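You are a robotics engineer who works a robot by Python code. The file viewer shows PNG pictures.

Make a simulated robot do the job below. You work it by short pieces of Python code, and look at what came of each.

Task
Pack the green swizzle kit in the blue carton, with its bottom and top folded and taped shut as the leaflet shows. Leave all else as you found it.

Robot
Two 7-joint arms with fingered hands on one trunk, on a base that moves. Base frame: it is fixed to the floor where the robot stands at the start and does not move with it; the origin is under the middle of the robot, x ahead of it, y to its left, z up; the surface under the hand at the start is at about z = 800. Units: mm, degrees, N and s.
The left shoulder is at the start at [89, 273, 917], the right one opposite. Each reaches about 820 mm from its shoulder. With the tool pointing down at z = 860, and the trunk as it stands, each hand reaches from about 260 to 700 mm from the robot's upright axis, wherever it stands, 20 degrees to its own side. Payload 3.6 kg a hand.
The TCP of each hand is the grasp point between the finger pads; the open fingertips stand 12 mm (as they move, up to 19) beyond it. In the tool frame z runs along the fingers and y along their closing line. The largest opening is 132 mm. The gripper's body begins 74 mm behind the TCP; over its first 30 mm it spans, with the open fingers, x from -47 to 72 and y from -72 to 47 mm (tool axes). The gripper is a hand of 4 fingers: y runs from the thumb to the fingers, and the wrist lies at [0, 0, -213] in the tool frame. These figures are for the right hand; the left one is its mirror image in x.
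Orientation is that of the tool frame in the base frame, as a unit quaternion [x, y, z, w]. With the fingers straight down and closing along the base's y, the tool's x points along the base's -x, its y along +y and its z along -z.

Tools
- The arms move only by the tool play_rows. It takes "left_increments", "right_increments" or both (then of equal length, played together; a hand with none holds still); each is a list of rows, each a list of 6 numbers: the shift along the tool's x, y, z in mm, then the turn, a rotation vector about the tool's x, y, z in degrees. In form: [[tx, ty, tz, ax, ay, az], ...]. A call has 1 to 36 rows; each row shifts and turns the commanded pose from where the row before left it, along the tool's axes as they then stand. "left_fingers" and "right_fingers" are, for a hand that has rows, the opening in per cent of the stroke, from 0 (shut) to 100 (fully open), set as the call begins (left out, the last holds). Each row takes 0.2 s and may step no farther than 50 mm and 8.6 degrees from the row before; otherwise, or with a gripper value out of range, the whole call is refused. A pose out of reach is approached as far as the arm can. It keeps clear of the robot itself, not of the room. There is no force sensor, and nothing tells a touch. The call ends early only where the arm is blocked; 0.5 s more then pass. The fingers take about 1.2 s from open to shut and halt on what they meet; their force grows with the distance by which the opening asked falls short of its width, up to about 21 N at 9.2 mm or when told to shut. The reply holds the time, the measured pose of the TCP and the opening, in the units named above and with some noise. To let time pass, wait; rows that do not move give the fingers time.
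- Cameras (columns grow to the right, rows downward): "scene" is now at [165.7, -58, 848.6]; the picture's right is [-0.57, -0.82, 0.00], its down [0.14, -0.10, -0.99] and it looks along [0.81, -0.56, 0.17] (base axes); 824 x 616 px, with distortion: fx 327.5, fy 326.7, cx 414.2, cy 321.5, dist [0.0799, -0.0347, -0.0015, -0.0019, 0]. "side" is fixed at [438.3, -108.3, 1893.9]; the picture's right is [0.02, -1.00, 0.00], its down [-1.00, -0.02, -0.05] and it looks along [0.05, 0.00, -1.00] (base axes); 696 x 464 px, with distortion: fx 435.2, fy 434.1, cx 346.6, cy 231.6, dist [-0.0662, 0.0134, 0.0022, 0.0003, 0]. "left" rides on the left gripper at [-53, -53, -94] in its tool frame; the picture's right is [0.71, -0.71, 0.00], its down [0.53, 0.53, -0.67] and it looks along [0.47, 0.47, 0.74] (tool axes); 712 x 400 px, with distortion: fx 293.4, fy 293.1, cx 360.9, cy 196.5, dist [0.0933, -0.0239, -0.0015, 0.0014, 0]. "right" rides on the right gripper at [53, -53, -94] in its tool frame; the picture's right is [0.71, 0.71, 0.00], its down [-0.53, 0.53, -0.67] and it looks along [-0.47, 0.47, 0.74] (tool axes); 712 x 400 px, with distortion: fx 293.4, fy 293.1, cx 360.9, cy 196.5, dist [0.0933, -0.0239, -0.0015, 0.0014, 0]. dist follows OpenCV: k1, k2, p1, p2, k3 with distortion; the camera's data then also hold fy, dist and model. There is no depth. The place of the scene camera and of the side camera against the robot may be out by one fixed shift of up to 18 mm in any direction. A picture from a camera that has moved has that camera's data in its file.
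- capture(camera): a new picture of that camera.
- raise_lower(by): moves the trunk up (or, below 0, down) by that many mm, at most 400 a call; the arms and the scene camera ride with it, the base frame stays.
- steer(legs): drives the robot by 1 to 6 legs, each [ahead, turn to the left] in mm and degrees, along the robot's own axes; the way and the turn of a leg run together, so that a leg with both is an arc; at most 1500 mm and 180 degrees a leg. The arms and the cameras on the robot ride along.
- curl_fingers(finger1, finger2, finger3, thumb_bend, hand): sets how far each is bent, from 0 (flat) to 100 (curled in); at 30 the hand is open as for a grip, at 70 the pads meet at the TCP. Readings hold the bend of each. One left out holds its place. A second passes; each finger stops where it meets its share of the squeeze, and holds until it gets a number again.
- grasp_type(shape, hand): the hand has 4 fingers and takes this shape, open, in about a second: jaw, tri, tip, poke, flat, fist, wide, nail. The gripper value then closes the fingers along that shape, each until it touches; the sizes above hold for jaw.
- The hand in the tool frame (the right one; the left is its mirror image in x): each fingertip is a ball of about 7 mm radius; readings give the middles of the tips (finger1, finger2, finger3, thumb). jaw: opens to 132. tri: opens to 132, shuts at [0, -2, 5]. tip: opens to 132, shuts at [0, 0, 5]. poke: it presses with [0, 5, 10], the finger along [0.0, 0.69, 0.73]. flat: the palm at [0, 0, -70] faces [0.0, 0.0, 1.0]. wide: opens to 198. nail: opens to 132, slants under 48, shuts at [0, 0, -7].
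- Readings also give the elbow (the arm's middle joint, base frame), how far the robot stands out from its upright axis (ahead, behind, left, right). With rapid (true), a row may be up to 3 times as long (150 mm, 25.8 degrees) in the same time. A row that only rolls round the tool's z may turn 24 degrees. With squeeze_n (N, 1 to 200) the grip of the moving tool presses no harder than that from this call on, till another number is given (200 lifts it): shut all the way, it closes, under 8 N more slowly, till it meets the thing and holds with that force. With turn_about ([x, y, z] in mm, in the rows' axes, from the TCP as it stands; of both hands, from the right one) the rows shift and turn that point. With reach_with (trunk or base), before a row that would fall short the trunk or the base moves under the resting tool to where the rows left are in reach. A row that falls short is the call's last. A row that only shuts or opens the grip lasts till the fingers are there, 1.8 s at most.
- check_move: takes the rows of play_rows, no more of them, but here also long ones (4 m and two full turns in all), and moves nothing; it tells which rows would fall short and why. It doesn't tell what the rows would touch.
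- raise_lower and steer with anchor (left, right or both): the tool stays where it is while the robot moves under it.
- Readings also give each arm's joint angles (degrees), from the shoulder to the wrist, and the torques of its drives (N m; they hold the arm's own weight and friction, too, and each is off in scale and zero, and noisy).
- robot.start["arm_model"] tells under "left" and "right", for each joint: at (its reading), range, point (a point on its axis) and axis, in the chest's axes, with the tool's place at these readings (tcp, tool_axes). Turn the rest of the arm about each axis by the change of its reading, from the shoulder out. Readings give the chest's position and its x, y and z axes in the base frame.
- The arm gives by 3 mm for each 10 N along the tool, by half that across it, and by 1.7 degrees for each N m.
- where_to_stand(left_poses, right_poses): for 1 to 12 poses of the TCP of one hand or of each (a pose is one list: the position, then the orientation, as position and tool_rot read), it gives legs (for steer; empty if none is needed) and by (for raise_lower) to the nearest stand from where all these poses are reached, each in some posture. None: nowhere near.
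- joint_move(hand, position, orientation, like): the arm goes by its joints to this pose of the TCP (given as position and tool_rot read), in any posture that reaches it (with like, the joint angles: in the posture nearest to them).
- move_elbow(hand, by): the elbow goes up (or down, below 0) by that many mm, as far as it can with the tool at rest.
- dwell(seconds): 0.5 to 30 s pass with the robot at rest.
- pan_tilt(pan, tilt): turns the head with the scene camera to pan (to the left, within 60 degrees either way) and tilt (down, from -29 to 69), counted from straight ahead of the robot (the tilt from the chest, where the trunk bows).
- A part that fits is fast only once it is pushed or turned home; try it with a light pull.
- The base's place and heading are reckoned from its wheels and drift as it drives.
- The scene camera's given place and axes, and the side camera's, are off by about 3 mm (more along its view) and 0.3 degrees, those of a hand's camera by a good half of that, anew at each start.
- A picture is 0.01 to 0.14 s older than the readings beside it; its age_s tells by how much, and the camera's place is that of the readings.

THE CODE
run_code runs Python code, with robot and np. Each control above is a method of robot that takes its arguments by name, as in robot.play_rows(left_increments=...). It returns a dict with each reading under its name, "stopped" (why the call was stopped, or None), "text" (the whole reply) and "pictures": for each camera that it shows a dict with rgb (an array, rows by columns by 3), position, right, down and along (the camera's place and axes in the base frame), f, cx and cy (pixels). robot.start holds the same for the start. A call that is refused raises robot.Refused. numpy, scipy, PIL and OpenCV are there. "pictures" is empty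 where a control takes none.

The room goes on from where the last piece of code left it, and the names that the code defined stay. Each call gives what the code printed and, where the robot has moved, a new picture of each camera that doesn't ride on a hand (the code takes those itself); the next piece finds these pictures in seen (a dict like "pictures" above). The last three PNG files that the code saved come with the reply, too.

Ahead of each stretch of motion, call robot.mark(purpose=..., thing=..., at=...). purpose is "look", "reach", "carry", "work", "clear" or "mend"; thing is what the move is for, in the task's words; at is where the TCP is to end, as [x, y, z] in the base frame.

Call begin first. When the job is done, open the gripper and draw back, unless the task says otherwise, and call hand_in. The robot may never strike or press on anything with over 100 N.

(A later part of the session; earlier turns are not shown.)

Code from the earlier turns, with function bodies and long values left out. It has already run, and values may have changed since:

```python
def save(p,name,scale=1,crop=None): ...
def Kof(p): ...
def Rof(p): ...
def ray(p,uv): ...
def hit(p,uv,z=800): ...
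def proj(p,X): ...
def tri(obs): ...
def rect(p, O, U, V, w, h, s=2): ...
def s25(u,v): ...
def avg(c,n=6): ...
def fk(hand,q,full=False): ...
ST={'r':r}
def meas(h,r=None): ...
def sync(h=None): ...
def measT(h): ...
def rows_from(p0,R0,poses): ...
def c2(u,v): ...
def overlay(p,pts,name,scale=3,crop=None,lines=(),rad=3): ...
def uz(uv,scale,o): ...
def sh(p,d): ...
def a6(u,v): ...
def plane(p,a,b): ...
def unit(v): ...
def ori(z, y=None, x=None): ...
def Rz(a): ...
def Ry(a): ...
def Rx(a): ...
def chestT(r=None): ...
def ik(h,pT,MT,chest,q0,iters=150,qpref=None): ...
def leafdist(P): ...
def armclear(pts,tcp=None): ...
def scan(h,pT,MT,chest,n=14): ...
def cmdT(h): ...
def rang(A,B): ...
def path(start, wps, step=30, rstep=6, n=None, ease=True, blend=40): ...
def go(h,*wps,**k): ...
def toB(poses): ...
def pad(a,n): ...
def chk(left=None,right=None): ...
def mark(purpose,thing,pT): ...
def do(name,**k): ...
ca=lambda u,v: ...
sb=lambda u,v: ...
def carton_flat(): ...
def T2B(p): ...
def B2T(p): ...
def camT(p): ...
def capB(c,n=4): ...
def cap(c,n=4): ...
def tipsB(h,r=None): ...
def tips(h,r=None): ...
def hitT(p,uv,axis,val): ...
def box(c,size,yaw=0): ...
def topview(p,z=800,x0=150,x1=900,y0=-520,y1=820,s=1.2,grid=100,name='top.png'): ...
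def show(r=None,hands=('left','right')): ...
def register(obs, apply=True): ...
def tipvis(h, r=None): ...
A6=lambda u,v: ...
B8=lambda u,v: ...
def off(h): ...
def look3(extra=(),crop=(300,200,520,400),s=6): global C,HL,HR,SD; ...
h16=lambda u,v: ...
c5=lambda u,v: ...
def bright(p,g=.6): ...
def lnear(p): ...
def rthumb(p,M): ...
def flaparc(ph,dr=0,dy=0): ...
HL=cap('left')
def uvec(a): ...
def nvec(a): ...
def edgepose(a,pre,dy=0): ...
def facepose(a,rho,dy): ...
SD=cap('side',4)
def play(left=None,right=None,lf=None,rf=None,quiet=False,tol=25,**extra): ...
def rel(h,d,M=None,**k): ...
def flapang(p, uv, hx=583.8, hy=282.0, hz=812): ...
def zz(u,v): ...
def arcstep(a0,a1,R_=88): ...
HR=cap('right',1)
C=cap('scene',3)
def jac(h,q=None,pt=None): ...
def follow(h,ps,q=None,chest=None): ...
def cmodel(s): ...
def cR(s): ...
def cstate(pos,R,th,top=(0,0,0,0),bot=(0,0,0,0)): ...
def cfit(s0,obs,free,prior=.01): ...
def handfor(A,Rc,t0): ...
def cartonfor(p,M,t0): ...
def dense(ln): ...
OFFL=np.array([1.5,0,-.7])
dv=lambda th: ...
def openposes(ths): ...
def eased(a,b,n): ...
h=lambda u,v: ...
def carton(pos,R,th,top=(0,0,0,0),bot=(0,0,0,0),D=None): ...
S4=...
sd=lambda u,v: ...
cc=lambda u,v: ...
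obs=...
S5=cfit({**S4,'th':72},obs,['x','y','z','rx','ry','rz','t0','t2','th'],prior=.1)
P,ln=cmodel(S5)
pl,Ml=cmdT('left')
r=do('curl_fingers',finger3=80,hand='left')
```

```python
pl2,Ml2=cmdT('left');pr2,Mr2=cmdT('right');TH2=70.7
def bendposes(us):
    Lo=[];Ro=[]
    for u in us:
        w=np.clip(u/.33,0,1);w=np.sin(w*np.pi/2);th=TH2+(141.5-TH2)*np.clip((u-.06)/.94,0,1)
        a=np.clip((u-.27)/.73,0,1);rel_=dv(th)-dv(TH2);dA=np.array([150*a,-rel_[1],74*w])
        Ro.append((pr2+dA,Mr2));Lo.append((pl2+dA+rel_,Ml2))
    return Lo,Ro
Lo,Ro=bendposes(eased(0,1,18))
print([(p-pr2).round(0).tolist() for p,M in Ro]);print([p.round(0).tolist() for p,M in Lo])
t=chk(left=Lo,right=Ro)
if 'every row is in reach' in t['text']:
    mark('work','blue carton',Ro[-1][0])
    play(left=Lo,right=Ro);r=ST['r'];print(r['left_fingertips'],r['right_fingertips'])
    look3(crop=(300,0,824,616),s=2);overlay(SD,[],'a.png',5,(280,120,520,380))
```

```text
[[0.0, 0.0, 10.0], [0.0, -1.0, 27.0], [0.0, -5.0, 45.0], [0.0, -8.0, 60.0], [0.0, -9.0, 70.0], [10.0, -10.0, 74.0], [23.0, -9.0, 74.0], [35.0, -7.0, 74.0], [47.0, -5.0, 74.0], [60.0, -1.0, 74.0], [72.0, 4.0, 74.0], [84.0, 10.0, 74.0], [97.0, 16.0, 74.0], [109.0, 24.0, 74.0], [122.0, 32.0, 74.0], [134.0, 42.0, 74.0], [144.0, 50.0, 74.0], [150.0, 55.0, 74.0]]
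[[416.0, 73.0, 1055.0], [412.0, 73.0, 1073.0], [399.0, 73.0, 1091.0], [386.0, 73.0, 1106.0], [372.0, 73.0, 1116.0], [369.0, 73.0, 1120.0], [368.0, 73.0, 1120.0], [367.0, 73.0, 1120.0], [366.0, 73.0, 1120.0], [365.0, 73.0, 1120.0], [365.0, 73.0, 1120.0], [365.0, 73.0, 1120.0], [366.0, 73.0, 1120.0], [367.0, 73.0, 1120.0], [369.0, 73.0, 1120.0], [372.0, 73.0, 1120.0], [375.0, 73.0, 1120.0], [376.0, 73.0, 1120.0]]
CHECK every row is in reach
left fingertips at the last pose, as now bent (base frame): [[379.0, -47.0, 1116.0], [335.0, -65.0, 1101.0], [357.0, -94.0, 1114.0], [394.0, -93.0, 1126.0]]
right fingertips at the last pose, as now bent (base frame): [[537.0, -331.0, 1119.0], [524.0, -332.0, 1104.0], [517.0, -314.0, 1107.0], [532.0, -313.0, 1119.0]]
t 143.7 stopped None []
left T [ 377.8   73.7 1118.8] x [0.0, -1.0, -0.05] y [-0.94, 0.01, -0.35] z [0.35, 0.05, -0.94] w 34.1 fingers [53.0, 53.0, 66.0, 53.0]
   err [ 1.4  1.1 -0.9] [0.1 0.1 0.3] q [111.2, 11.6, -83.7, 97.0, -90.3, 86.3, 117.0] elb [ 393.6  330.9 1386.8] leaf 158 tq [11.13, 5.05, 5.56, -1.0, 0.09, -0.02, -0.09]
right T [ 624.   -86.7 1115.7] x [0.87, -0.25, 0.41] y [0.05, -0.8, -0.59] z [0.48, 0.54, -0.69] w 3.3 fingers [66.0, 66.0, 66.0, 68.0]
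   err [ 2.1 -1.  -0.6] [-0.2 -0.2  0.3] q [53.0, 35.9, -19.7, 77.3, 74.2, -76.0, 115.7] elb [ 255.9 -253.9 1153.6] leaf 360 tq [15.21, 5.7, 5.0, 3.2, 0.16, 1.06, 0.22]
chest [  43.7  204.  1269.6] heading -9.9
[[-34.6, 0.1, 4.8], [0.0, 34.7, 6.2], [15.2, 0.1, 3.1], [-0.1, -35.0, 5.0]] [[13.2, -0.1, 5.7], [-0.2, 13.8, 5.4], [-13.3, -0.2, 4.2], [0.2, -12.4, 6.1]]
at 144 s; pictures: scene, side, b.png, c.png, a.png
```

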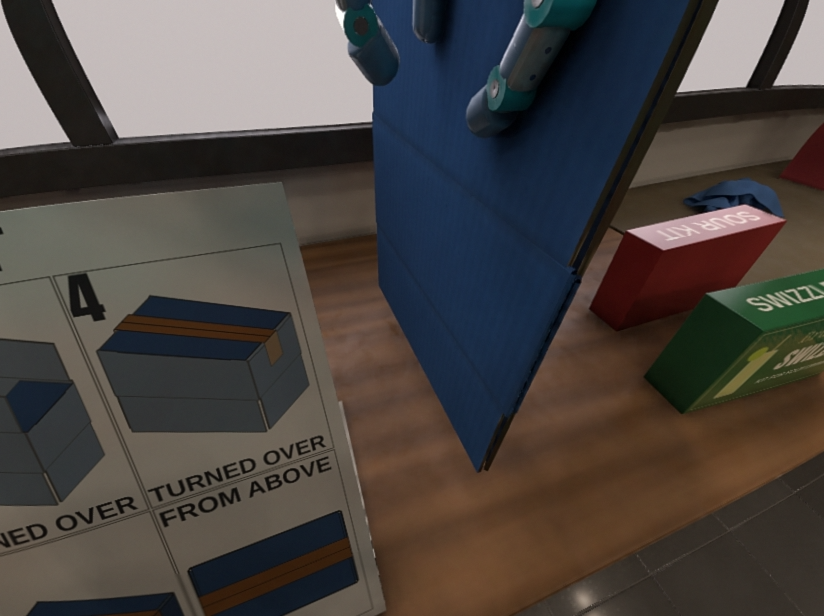

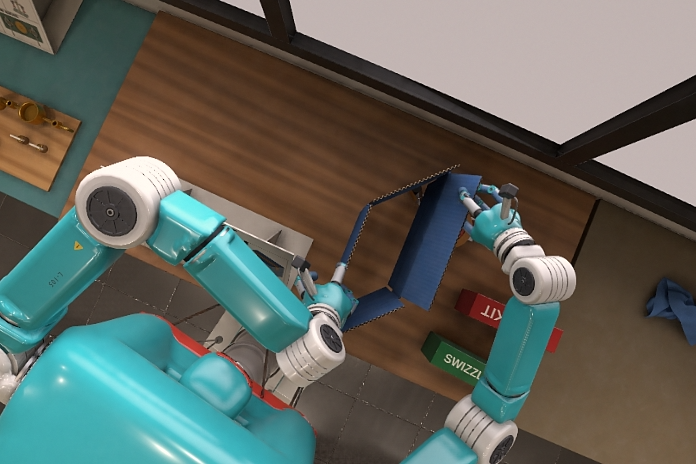

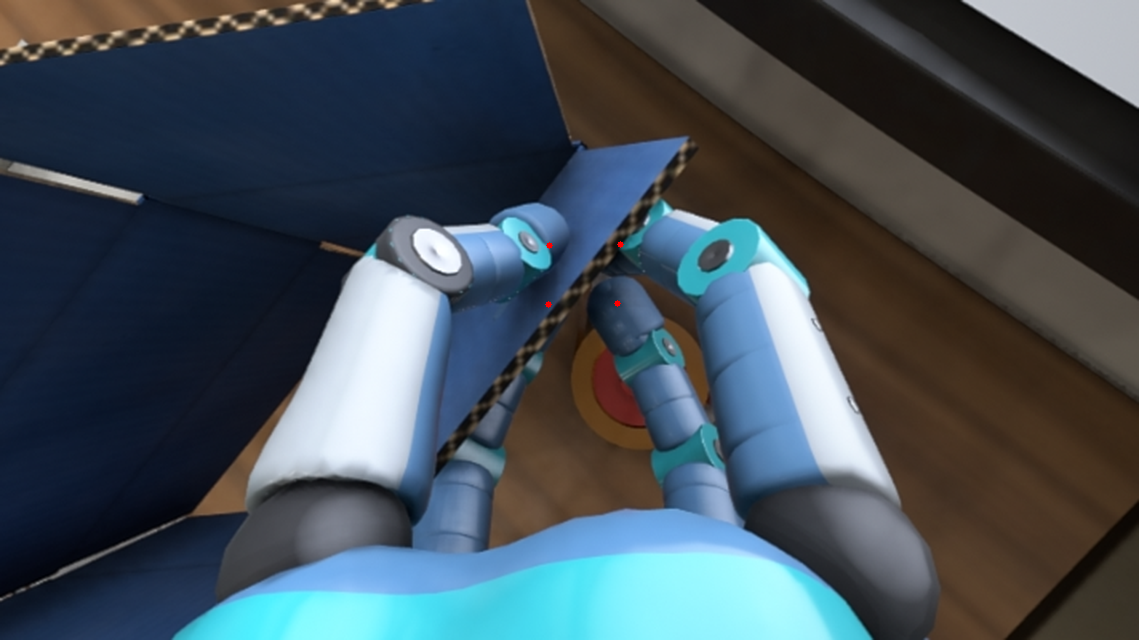

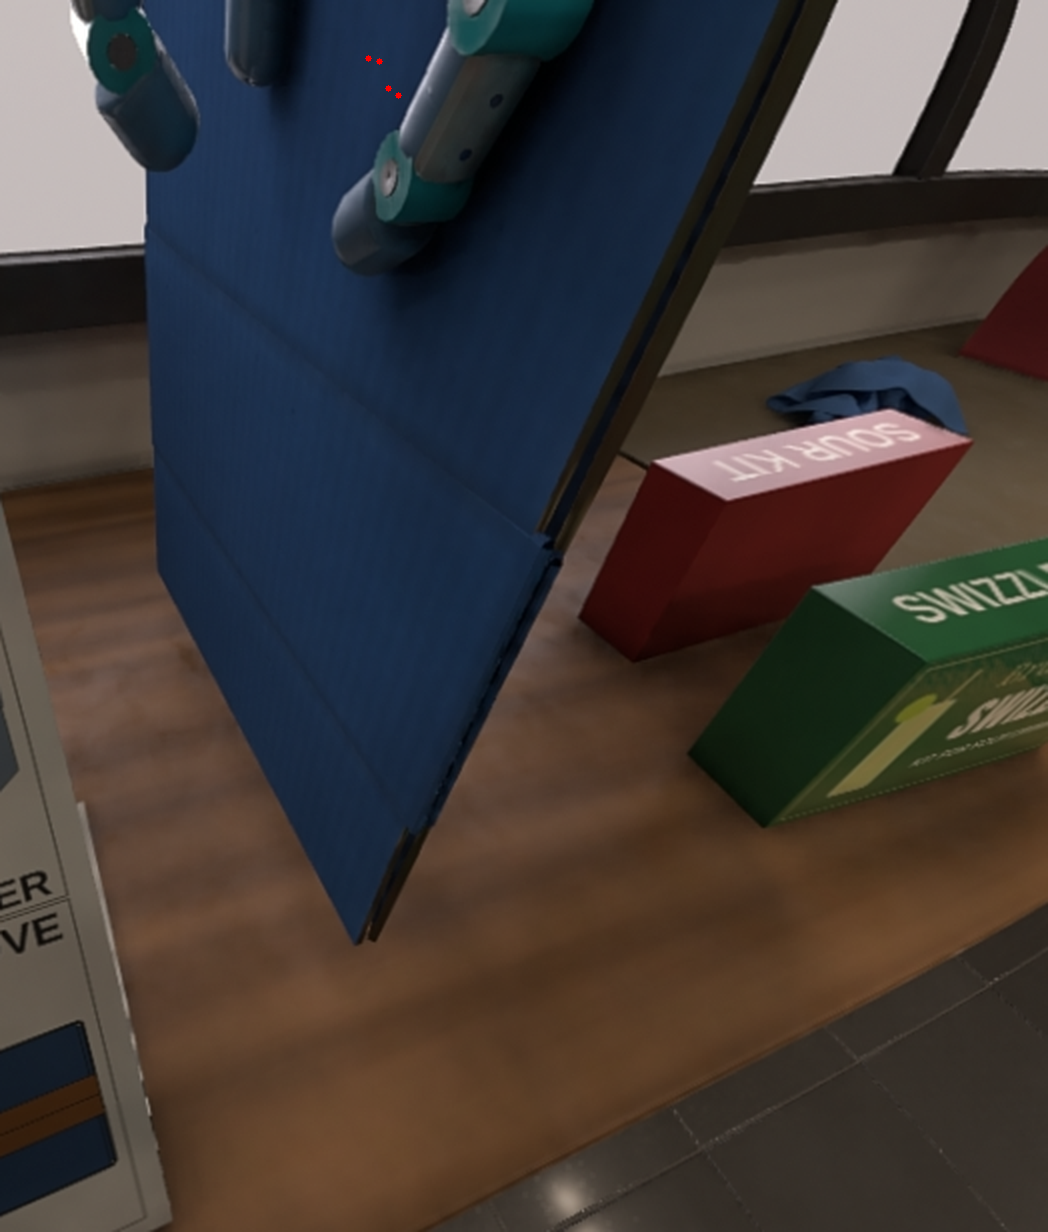

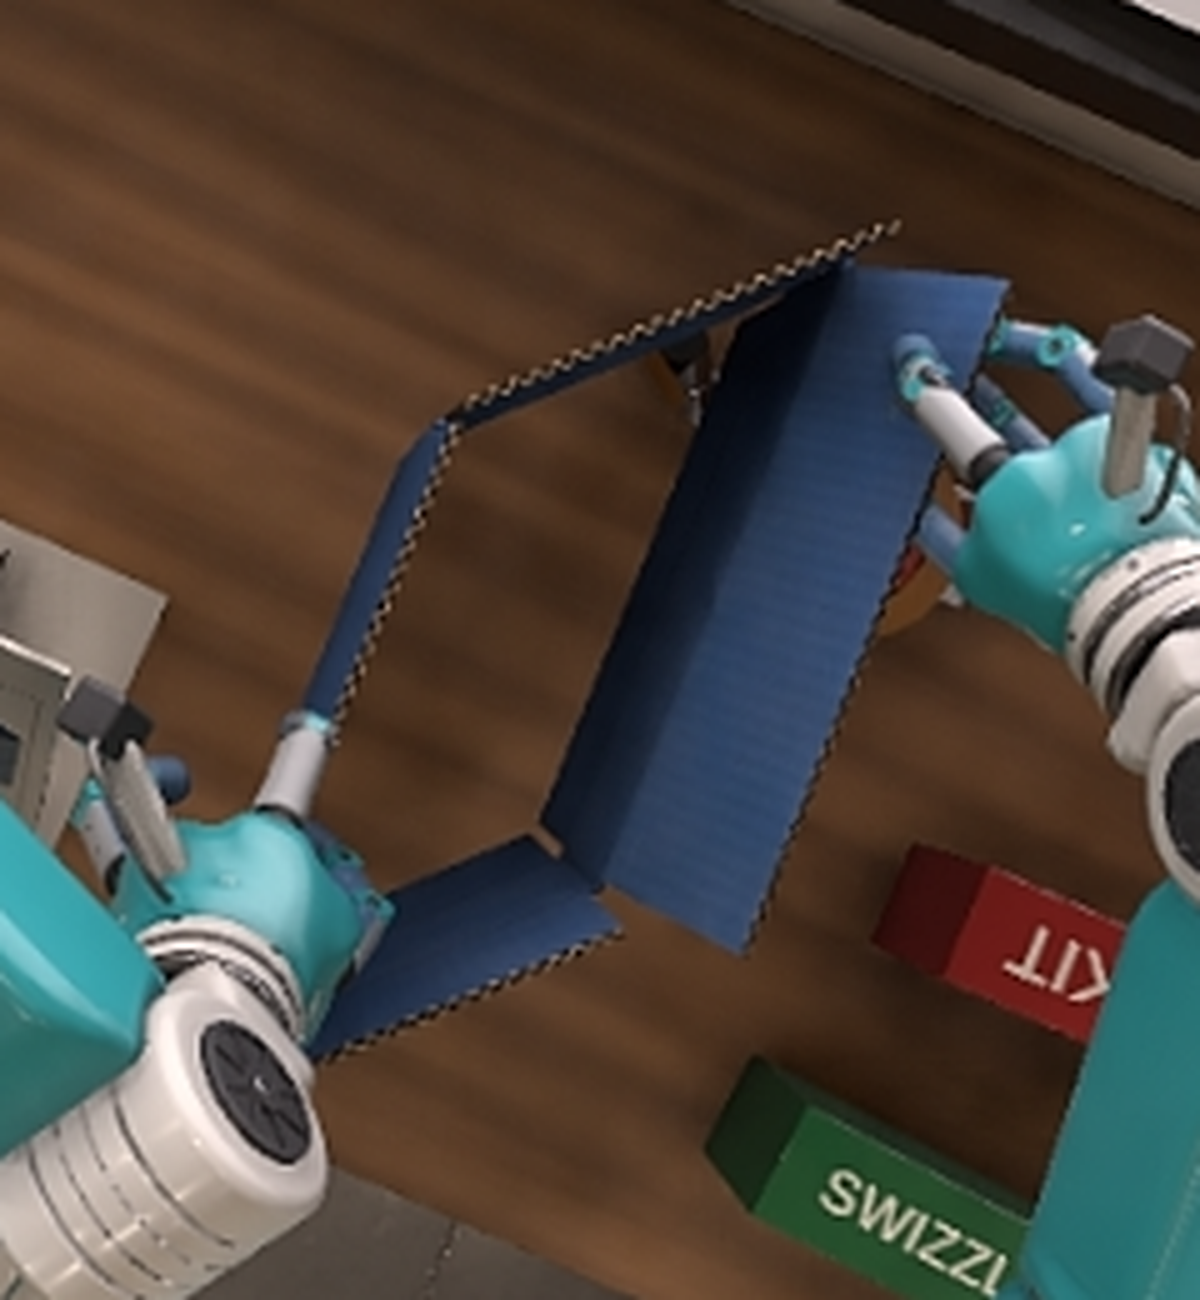

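```python
pl3,Ml3=cmdT('left');pr3,Mr3=cmdT('right')
plF=np.array([355.5,74.5,1044.5]);prF=np.array([472,-139.5,1042.])
Lo=[];Ro=[];relF=(plF-prF)-(pl3-pr3);relN=dv(90)-dv(141.5);print(relF,relN)
for u in eased(0,1,17):
    a=min(1,u/.72);w=np.clip((u-.6)/.4,0,1);w=w*w*(3-2*w)*.5+w*.5
    rel_=dv(141.5+(90-141.5)*a)-dv(141.5)+(relF-relN)*a
    R_=np.array([pr3[0]+(prF[0]-pr3[0])*a,pl3[1]+(plF[1]-pl3[1])*a-(pl3[1]-pr3[1])-rel_[1],pr3[2]+(prF[2]-pr3[2])*w])
    Ro.append((R_,Mr3));Lo.append((R_+pl3-pr3+rel_,Ml3))
print([p.round(0).tolist() for p,M in Ro]);print(Lo[-1][0])
t=chk(left=Lo,right=Ro)
if 'every row is in reach' in t['text']:
    mark('carry','blue carton',Ro[-1][0])
    play(left=Lo,right=Ro);SDa=cap('side')
    mark('clear','blue carton flap',cmdT('left')[0]+[0,5,0])
    play(left=rel('left',[0,5,0],n=4),lf=55)
    look3(crop=(300,0,824,616),s=2);overlay(SD,[],'a.png',5,(280,160,520,420),lines=cmodel(S4)[1]);overlay(SDa,[],'b.png',5,(280,160,520,420),lines=cmodel(S4)[1])
```

```text
[129.1  55.7  -0.9] [133.   64.2   0. ]
[[616.0, -90.0, 1116.0], [605.0, -98.0, 1116.0], [591.0, -106.0, 1116.0], [578.0, -114.0, 1116.0], [565.0, -120.0, 1116.0], [551.0, -126.0, 1116.0], [538.0, -131.0, 1116.0], [524.0, -135.0, 1116.0], [511.0, -138.0, 1116.0], [498.0, -139.0, 1116.0], [484.0, -140.0, 1108.0], [472.0, -140.0, 1096.0], [472.0, -140.0, 1082.0], [472.0, -140.0, 1067.0], [472.0, -140.0, 1054.0], [472.0, -140.0, 1045.0], [472.0, -140.0, 1042.0]]
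[ 355.5   74.5 1044.5]
CHECK every row is in reach
left fingertips at the last pose, as now bent (base frame): [[360.0, -37.0, 1041.0], [317.0, -55.0, 1026.0], [340.0, -82.0, 1040.0], [376.0, -82.0, 1051.0]]
right fingertips at the last pose, as now bent (base frame): [[379.0, -319.0, 1043.0], [365.0, -322.0, 1029.0], [360.0, -304.0, 1032.0], [373.0, -302.0, 1044.0]]
t 147.5 stopped None []
left T [ 356.8   74.9 1043.3] x [-0.0, -1.0, -0.05] y [-0.94, 0.02, -0.34] z [0.34, 0.05, -0.94] w 34.2 fingers [53.0, 53.0, 67.0, 53.0]
   err [ 1.3  0.4 -1.2] [-0.1  0.3 -0.1] q [105.7, 6.2, -90.4, 99.0, -97.5, 81.5, 124.3] elb [ 393.8  312.1 1349.3] leaf 121 tq [10.91, 5.16, 4.87, -1.07, -0.22, 0.12, 0.03]
right T [ 475.  -141.5 1040.2] x [0.88, -0.26, 0.41] y [0.04, -0.8, -0.59] z [0.48, 0.54, -0.69] w 6.3 fingers [64.0, 66.0, 67.0, 68.0]
   err [ 3.  -2.  -1.8] [-0.1  0.   0.1] q [21.4, 48.1, -9.6, 108.0, 77.8, -72.6, 116.8] elb [ 106.4 -319.8 1090.8] leaf 347 tq [8.87, 7.03, 4.46, 3.45, 0.26, 0.49, 0.15]
chest [  43.5  202.9 1271.6] heading -9.9
t 149.6 stopped None []
left T [ 356.3   79.3 1043.9] x [-0.0, -1.0, -0.05] y [-0.94, 0.02, -0.35] z [0.35, 0.05, -0.94] w 72.7 jaw [49.0, 45.0, 49.0, 48.0]
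   err [ 0.8 -0.2 -0.6] [-0.1  0.1 -0. ] q [105.7, 6.7, -90.6, 100.1, -97.7, 81.6, 124.9] elb [ 396.1  313.  1348. ] leaf 118 tq [10.86, 4.57, 5.17, -1.39, -0.15, 0.24, 0.08]
chest [  43.5  202.9 1271.6] heading -9.9
at 150 s; pictures: scene, side, c.png, a.png, b.png
```

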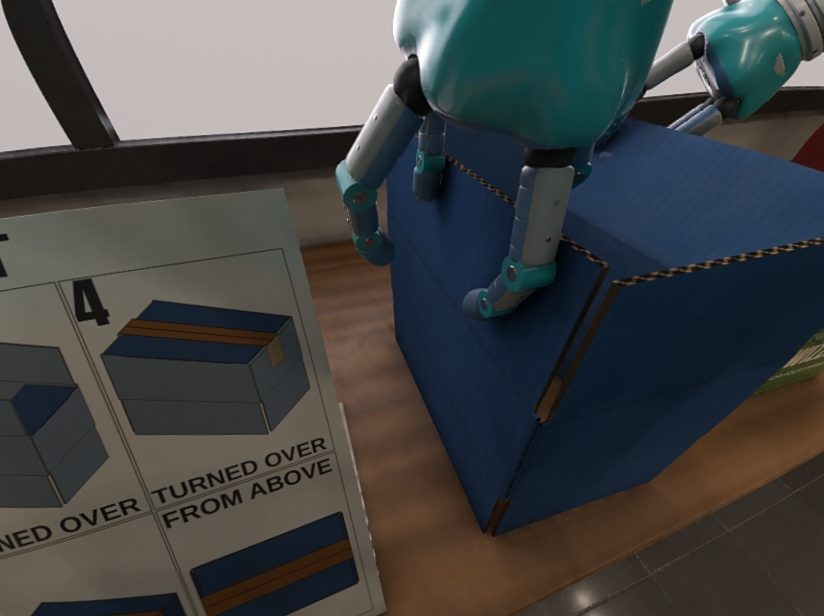

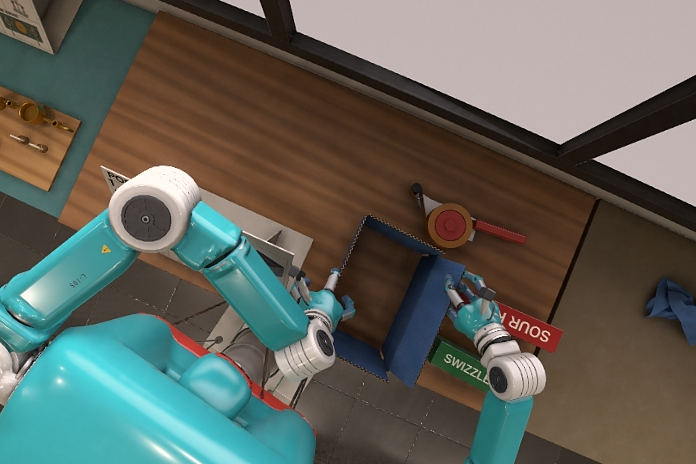

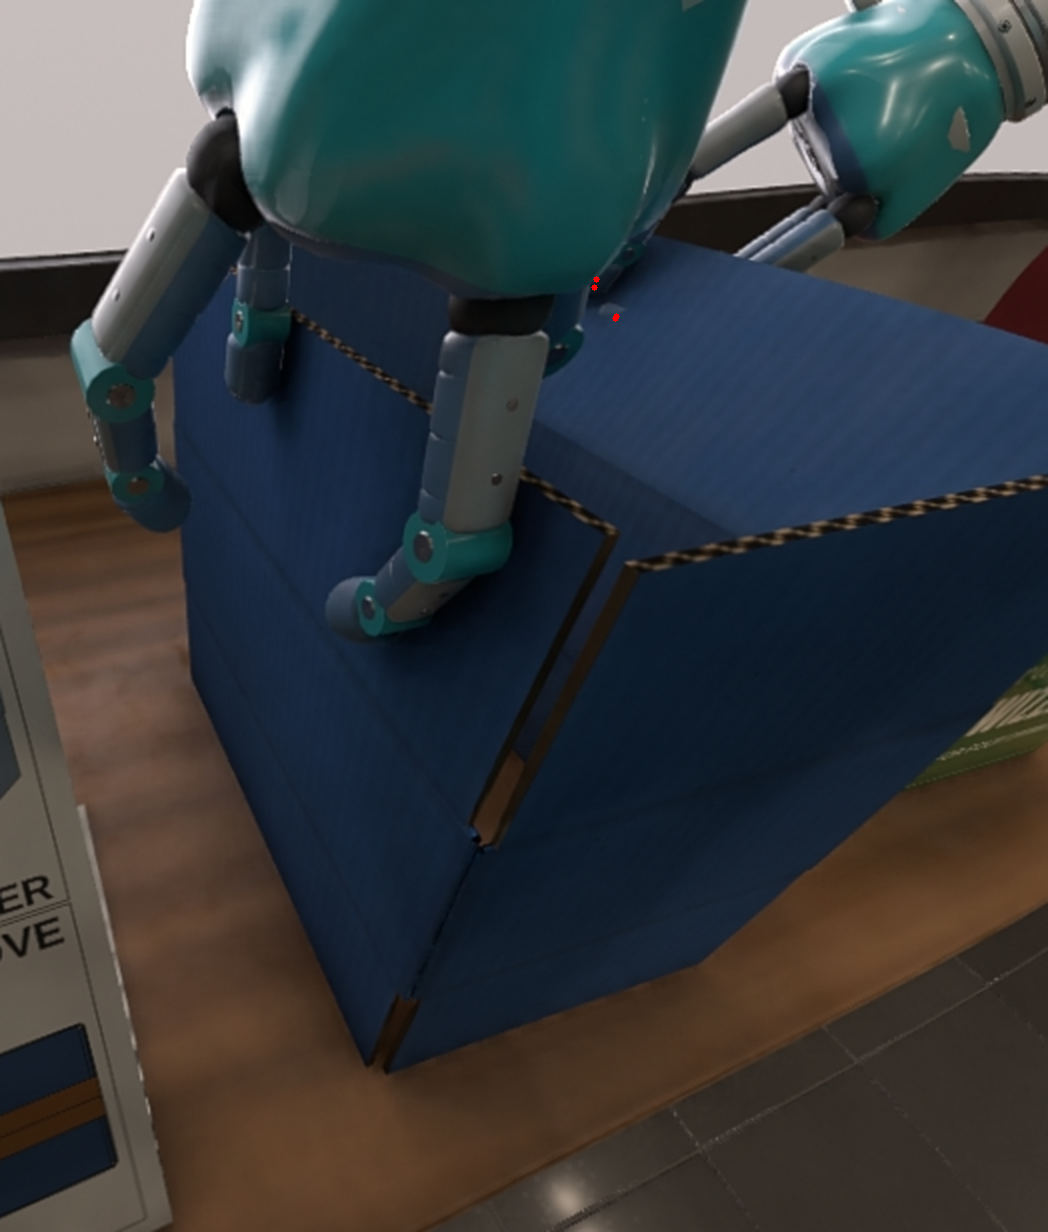

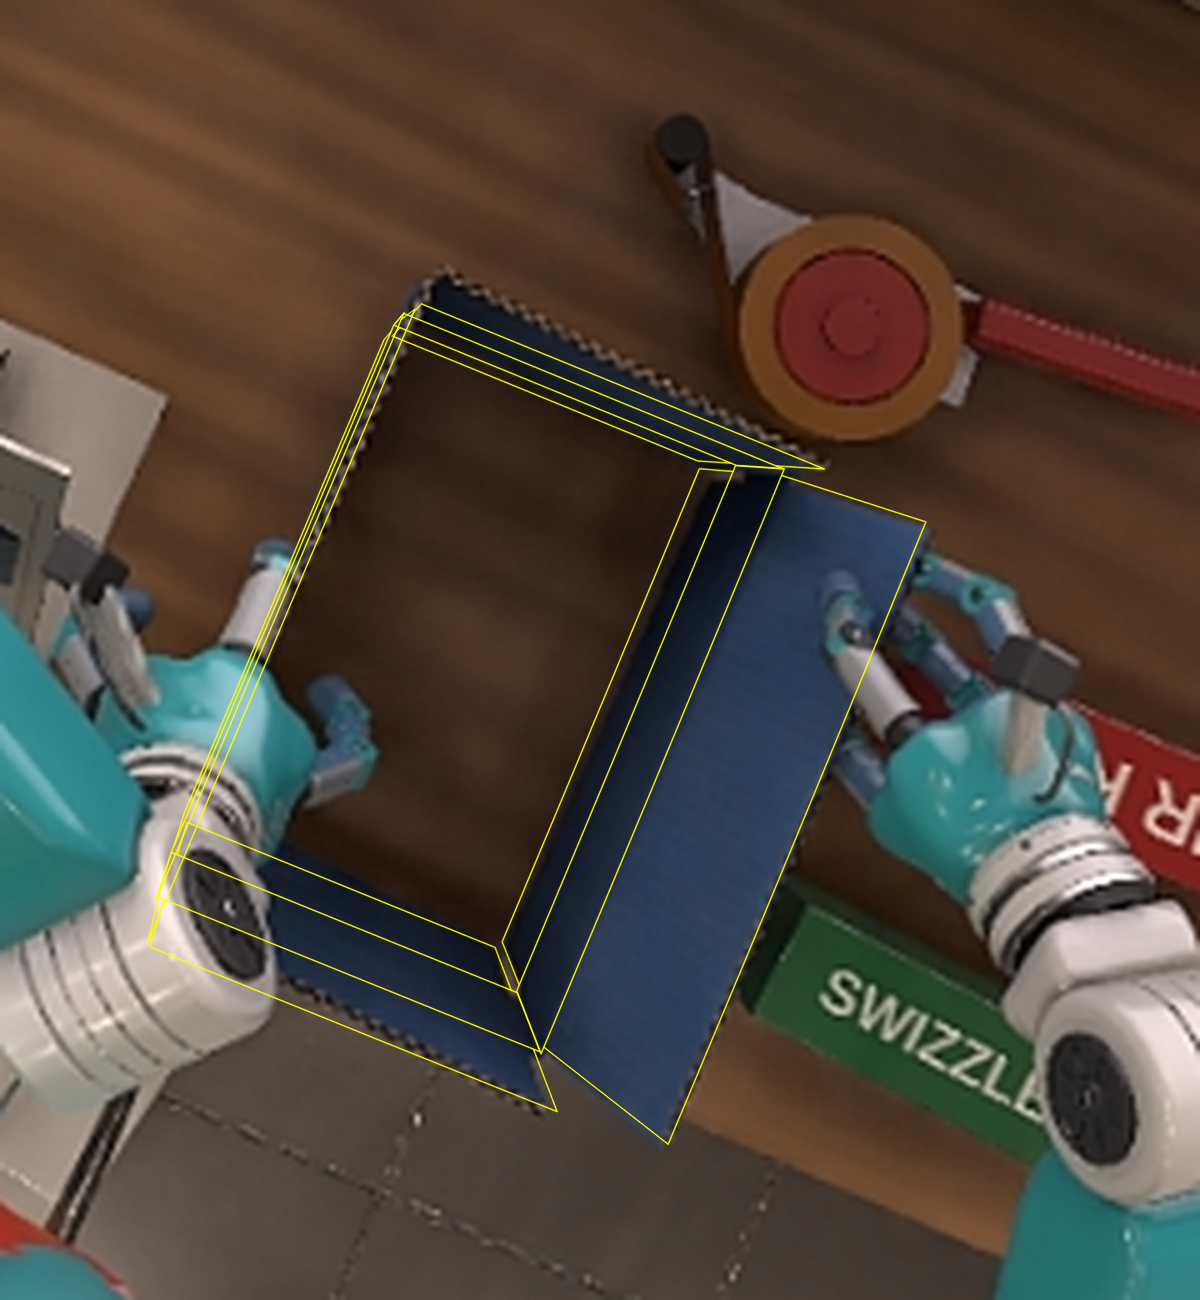

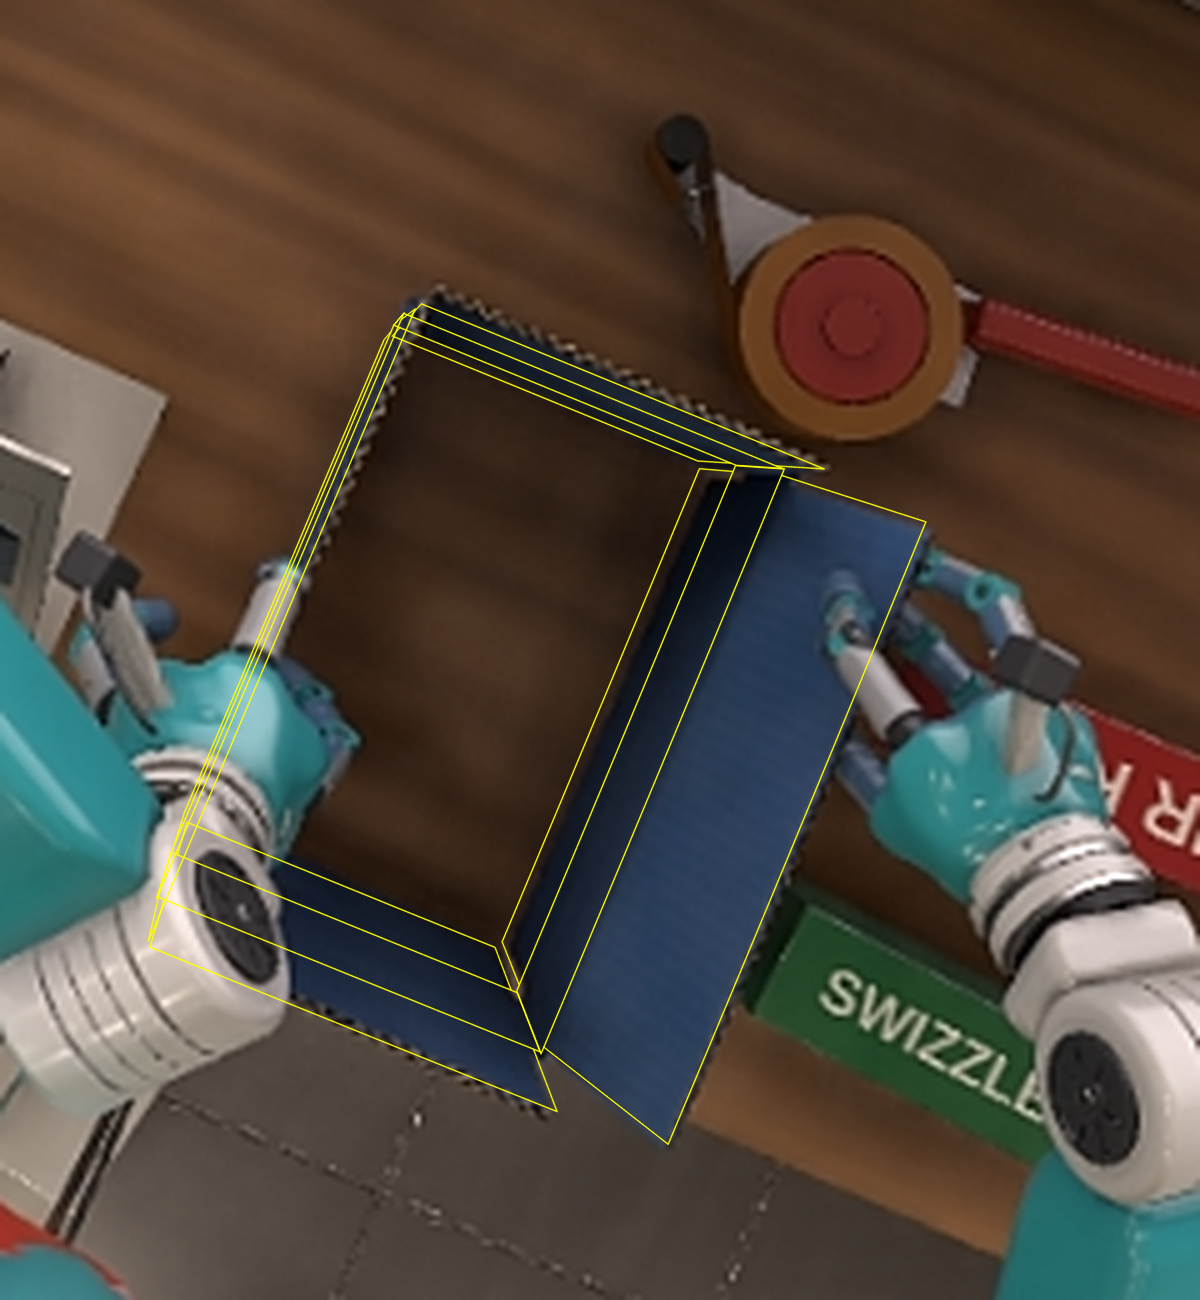

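```python
obs=[(C,'Dt',cc(477,838)),(C,'Db',cc(405,998)),(C,'b2b',cc(370,1065)),(C,'b3a',cc(388,1071)),(C,'b2a',cc(193,676)),(C,'t2b',cc(614,534)),(C,'t3a',cc(631,567)),(C,'b3b',cc(703,962)),
(SD,'t1a',sd(829,467)),(SD,'t1b',sd(447,272)),(SD,'t2a',sd(437,279)),(SD,'t0b',sd(930,530)),(SD,'t0a',sd(674,1143)),(SD,'t3b',sd(545,1113))]
S6=cfit({**S5,'th':87},obs,['x','y','z','rx','ry','rz','t0','t2','th'],prior=.1)
P,ln=cmodel(S6)
for k in ['At','Bt','Ct','Dt','t2a','t2b','t1a','t1b','t3a','t3b','t0a','t0b','b0a','b0b','b2a','b2b']: print(k,P[k])
print(tips('left'));print(ST['r']['left_fingertips'])
overlay(HL,[],'a.png',1.8,lines=ln);overlay(HR,[],'b.png',1.8,lines=ln)
```

```text
{'x': 252.2, 'y': -99.5, 'z': 988.8, 'rx': 0.3, 'ry': -0.3, 'rz': 1.0, 't0': -32.9, 't2': 0.4, 'th': 87.1}
res [('Dt', [3.7, -1.1]), ('Db', [2.3, -0.2]), ('b2b', [0.2, 1.6]), ('b3a', [-3.0, -0.5]), ('b2a', [2.1, 0.0]), ('t2b', [0.3, 0.3]), ('t3a', [-0.8, -0.2]), ('b3b', [-2.3, 0.2]), ('t1a', [-0.7, 0.8]), ('t1b', [-1.6, 0.1]), ('t2a', [-1.3, -0.7]), ('t0b', [0.9, 0.3]), ('t0a', [-2.2, 0.7]), ('t3b', [-0.4, -1.2])]
axes [[1.0, -0.008, 0.001], [0.008, 1.0, 0.003], [-0.001, -0.003, 1.0]]
At [252.2 -99.5 988.8]
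Bt [ 512.7 -101.5  989. ]
Ct [522.7  68.  989.5]
Dt [262.2  70.1 989.2]
t2a [ 519.6   67.3 1074.5]
t2b [ 265.2   69.3 1074.3]
t1a [ 512.8  -98.7 1069.3]
t1b [ 522.4   64.8 1069.8]
t3a [ 262.    66.9 1069.5]
t3b [ 252.3  -96.7 1069.1]
t0a [ 254.8 -145.9 1060.1]
t0b [ 509.3 -147.9 1060.3]
b0a [255.4 -99.  802. ]
b0b [ 509.9 -101.   802.2]
b2a [519.9  68.5 802.7]
b2b [265.4  70.5 802.5]
[[ 358.8  121.  1040.8]
 [ 314.1   80.3 1021.8]
 [ 359.    37.8 1036.8]
 [ 398.6   78.5 1054.4]]
[[-41.5, -0.5, 5.7], [0.1, 47.3, 6.1], [41.8, -0.8, 5.6], [0.3, -43.3, 4.8]]
at 150 s; pictures: a.png, b.png
```

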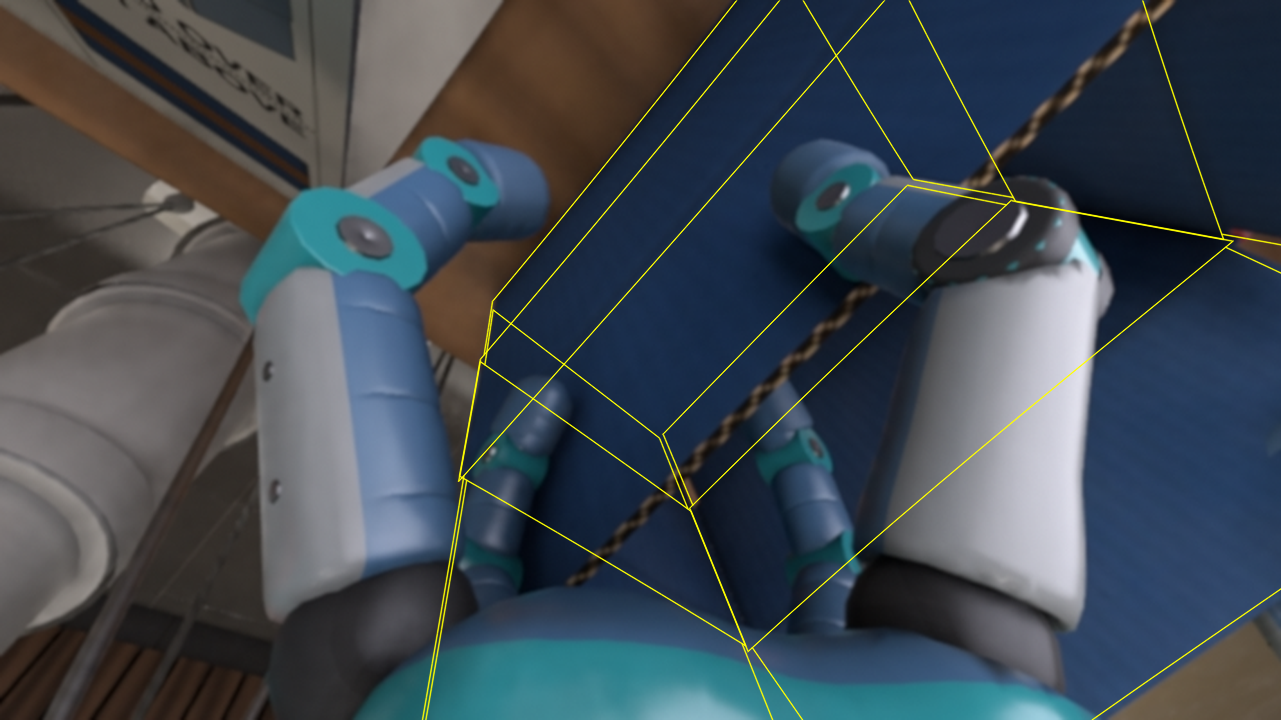

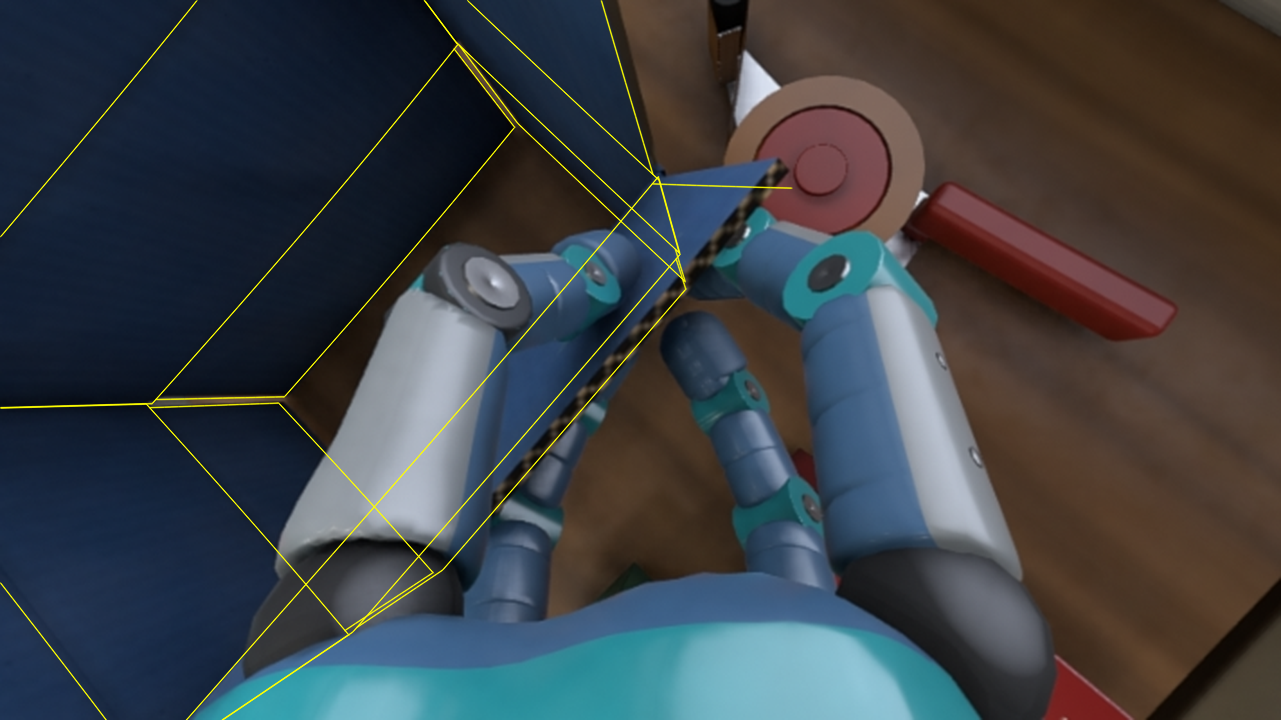

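```python
pm,Mm=measT('left')
def onplane(p,uv,p0,n):
    o=np.array(p['position'],float);d=np.array(ray(p,uv)).reshape(-1)[-3:];return o+d*((p0-o)@n)/(d@n)
# finger1 lies in the tool's xz plane; its near side face is at tool y=+9
for nm,uv,o_ in [('PIP',cc(121,396),10),('DIP',cc(137,487),8),('base',cc(220,170),0),('tipc',cc(163,505),0)]:
    X=onplane(C,uv,pm+Mm[:,1]*o_,Mm[:,1]);print(nm,(Mm.T@(X-pm)).round(1))
for nm,uv,o_ in [('PIP2',cc(423,545),-10),('DIP2',cc(368,607),-8)]:
    X=onplane(C,uv,pm+Mm[:,0]*o_,Mm[:,0]);print(nm,(Mm.T@(X-pm)).round(1))
overlay(C,tips('left'),'a.png',4,(320,40,600,340))
```

```text
PIP [-57.4  10.  -40.2]
DIP [-52.5   8.  -10.7]
base [-38.5   0.  -76. ]
tipc [-42.4  -0.    7. ]
PIP2 [-10.   58.3 -41.6]
DIP2 [ -8.   53.5 -11.4]
at 150 s; pictures: a.png
```

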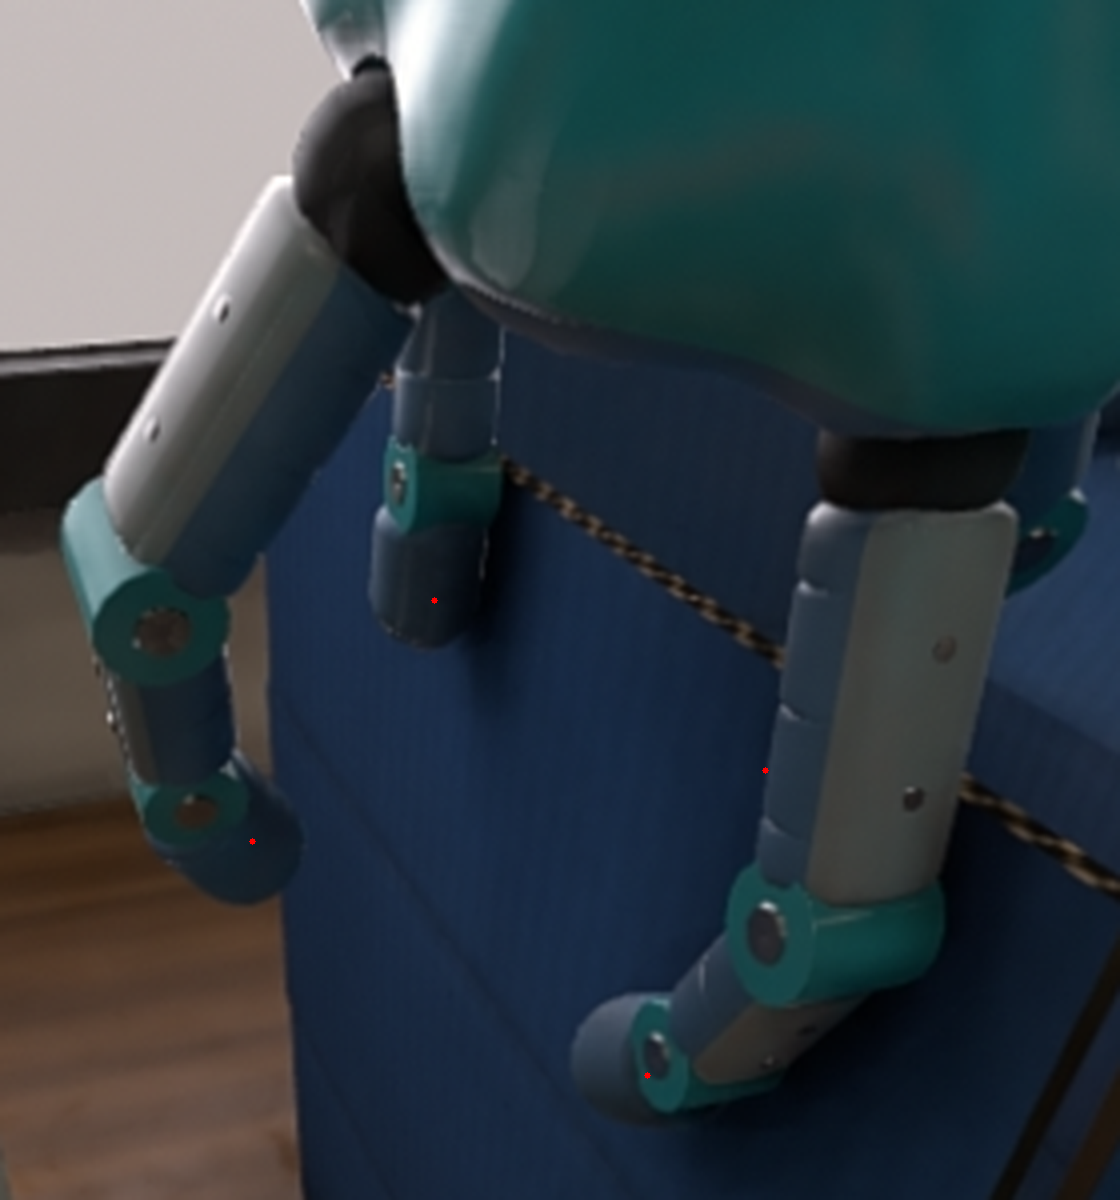

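```python
def fingerpts(r,z=5.):
    g=np.radians(np.interp(r,[7,41.5,73,106],[48,33,18,-15]));T=np.array([r,z]);Dp=T+19*np.array([np.sin(g),-np.cos(g)]);B=np.array([35,-81.])
    d=np.linalg.norm(Dp-B);d=min(d,75.9);a=np.arccos((46**2+d*d-30**2)/(2*46*d));an=np.arctan2((Dp-B)[0],(Dp-B)[1])+a
    Pp=B+46*np.array([np.sin(an),np.cos(an)])
    return [(T,8.5),((T+Dp)/2,8.5),(Dp,8),((Dp+Pp)/2,9),(Pp,11),((2*Pp+B)/3,10),((Pp+2*B)/3,10),(B,11)]
def handsph(hn,p,M,rs):
    sx=1 if hn=='right' else -1;dirs=[np.array([sx,0,0.]),np.array([0,1.,0]),np.array([-sx,0,0.]),np.array([0,-1.,0])];S=[]
    if np.isscalar(rs): rs=[rs]*4
    for i,(d,r) in enumerate(zip(dirs,rs)):
        for j,(q,rad) in enumerate(fingerpts(r)): S.append((d*q[0]+[0,0,q[1]],rad,f'f{i+1}.{j}'))
    for a in np.arange(0,360,45): S.append((np.array([26*np.cos(np.radians(a)),26*np.sin(np.radians(a)),-90]),19,'palm'))
    S+=[(np.array([0,0,-125.]),38,'wr'),(np.array([0,0,-165.]),38,'wr'),(np.array([0,0,-213.]),52,'wr'),(np.array([sx*60,-60,-100.]),19,'cam'),(np.array([sx*40,-40,-108.]),10,'cam')]
    return np.array([p+M@s[0] for s in S]),np.array([s[1] for s in S]),[s[2] for s in S]
def panels(s):
    P=cmodel(s)[0];o={}
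    for i in range(4):
        a,b='ABCD'[i],'ABCD'[(i+1)%4];o[f'W{i}']=(P[a+'t'],P[b+'t']-P[a+'t'],P[a+'b']-P[a+'t'])
        for k in 'tb': o[f'{k}{i}']=(P[f'{k}{i}ha'],P[f'{k}{i}hb']-P[f'{k}{i}ha'],P[f'{k}{i}a']-P[f'{k}{i}ha'])
    return o
def pdist(X,pan):
    o,a,b=pan;u=np.clip((X-o)@a/(a@a),0,1);v=np.clip((X-o)@b/(b@b),0,1);return np.linalg.norm(X-o-u[:,None]*a-v[:,None]*b,axis=1)-1.5
def gaps(H,s=None,others=(),lim=15):
    X,R,N=H;out={}
    if s is not None:
        for k,pan in panels(s).items():
            d=pdist(X,pan)-R;i=d.argmin()
            if d[i]<lim: out[k]=(round(float(d[i]),1),N[i])
    for X2,R2,N2 in others:
        d=np.linalg.norm(X[:,None]-X2[None],axis=2)-R[:,None]-R2[None];i,j=np.unravel_index(d.argmin(),d.shape)
        if d[i,j]<lim+10: out['hand']=(round(float(d[i,j]),1),N[i],N2[j])
    d=leafdist(X)-R
    if d.min()<lim+15: out['leaf']=(round(float(d.min()),1),N[d.argmin()])
    return out
def curhand(hn):
    p,M=measT(hn);t=np.array(ST['r'][hn+'_fingertips']);return handsph(hn,p,M,np.linalg.norm(t[:,:2],axis=1))
def tiploc(hn,i,r):
    sx=1 if hn=='right' else -1;return [np.array([sx,0,0.]),np.array([0,1.,0]),np.array([-sx,0,0.]),np.array([0,-1.,0])][i]*r+[0,0,5.]
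def hookpose(hn,M,r,fingers,hinge,nin,phi,rho,off=10.):
    a=np.radians(phi);u=np.array([0,0,1.])*np.cos(a)+nin*np.sin(a);no=np.array([0,0,1.])*np.sin(a)-nin*np.cos(a)
    T=np.array([M@tiploc(hn,i,r) for i in fingers]);c=T.mean(0);extra=-((T-c)@no).min()
    return np.array(hinge)+rho*u+(off+extra)*no-c
MF1=ori([.32,-.08,-.944],y=[-.7,.7,0]);print(MF1.T.round(2),[ (MF1@tiploc('left',i,60)).round(0) for i in range(4)])
H1=np.array([516,-18,986.]);N1=np.array([-1.,0,0]);RH=curhand('right')
for phi in [-8,0,20,45,70,90,110,135]:
    p=hookpose('left',MF1,60,[0,3],H1,N1,phi,69-.12*max(phi,0));print(phi,p,gaps(handsph('left',p,MF1,60),{**S6,'t1':max(phi,0),'th':89},[RH]))
```

```text
[[-0.7 -0.7 -0.2]
 [-0.6  0.7 -0.3]
 [ 0.3 -0.1 -0.9]] [array([43., 41.,  6.]), array([-37.,  42., -21.]), array([-40., -42., -15.]), array([ 40., -43.,  12.])]
-8 [ 495.7  -17.1 1043.7] {'t1': (7.2, 'f1.3')}
0 [ 485.8  -17.1 1046.1] {'t1': (2.1, 'f4.1')}
20 [ 461.3  -17.1 1043.2] {'t1': (1.0, 'f1.0')}
45 [ 437.1  -17.1 1029.8] {'t1': (-0.1, 'f1.0')}
70 [ 421.5  -17.1 1009.4] {'t1': (-0.2, 'f1.0')}
90 [416.  -17.1 990.1] {'t1': (-0.3, 'f1.0')}
110 [417.2 -17.1 970.6] {'t1': (-0.3, 'f1.0')}
135 [427.5 -17.1 949.1] {'t1': (-0.3, 'f1.0')}
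at 150 s; pictures: none, as the robot has not moved
```

```python
pl,Ml=cmdT('left')
hp=lambda phi:hookpose('left',MF1,60,[0,3],H1,N1,phi,69-.12*max(phi,0))-OFFL
La=go('left',(pl+[2,1,68],Ml),([470,5,1112],MF1),(hp(-8)+[2,0,42],MF1),(hp(-8),MF1),step=28,blend=18)
for p,M in La:
    g=gaps(handsph('left',p+OFFL,M,60),S6,[RH],lim=8)
    if g: print(p,g)
Lf=[(hp(a),MF1) for a in eased(-8,70,10)]
t=chk(left=La+Lf)
if 'every row is in reach' in t['text']:
    mark('reach','short flap',hp(-8));play(left=La,lf=80,quiet=True);print(measT('left')[0]-cmdT('left')[0])
    mark('work','short flap',hp(70));play(left=Lf)
    look3(crop=(300,0,824,616),s=2);overlay(SD,[],'c.png',5,(280,160,520,420),lines=cmodel({**S6,'t1':70,'th':90})[1])
```

```text
[ 355.8   79.7 1055.3] {'t2': (-2.9, 'f2.4')}
[ 356.5   80.  1078.2] {'t2': (1.8, 'f2.1')}
[ 358.3   79.6 1103.1] {'t2': (2.7, 'f2.0')}
[ 367.9   73.5 1112.5] {'t2': (5.7, 'f2.0')}
[ 382.3   63.9 1112.4] {'t2': (3.7, 'f2.0')}
[ 396.7   54.2 1112.3] {'t2': (2.7, 'f2.0')}
[ 411.    44.6 1112.3] {'t2': (2.9, 'f2.0')}
[ 425.4   34.9 1112.2] {'t2': (4.4, 'f2.0')}
[ 439.8   25.3 1112.1] {'t2': (7.1, 'f2.0')}
[ 494.2  -17.1 1044.4] {'t1': (3.8, 'f1.3')}
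CHECK left hand would fall short: row 13 (row 13: the arm would meet the robot's body; short by 23.0 mm and 0.0 degrees; the last pose is in reach with the trunk moved by -300.0 mm; with reach_with the robot looks for a place from which the rows are in reach)
left fingertips at the last pose, as now bent (base frame): [[407.0, -164.0, 1012.0], [354.0, -136.0, 990.0], [330.0, -194.0, 997.0], [381.0, -218.0, 1016.0]]
at 150 s; pictures: scene, side
```

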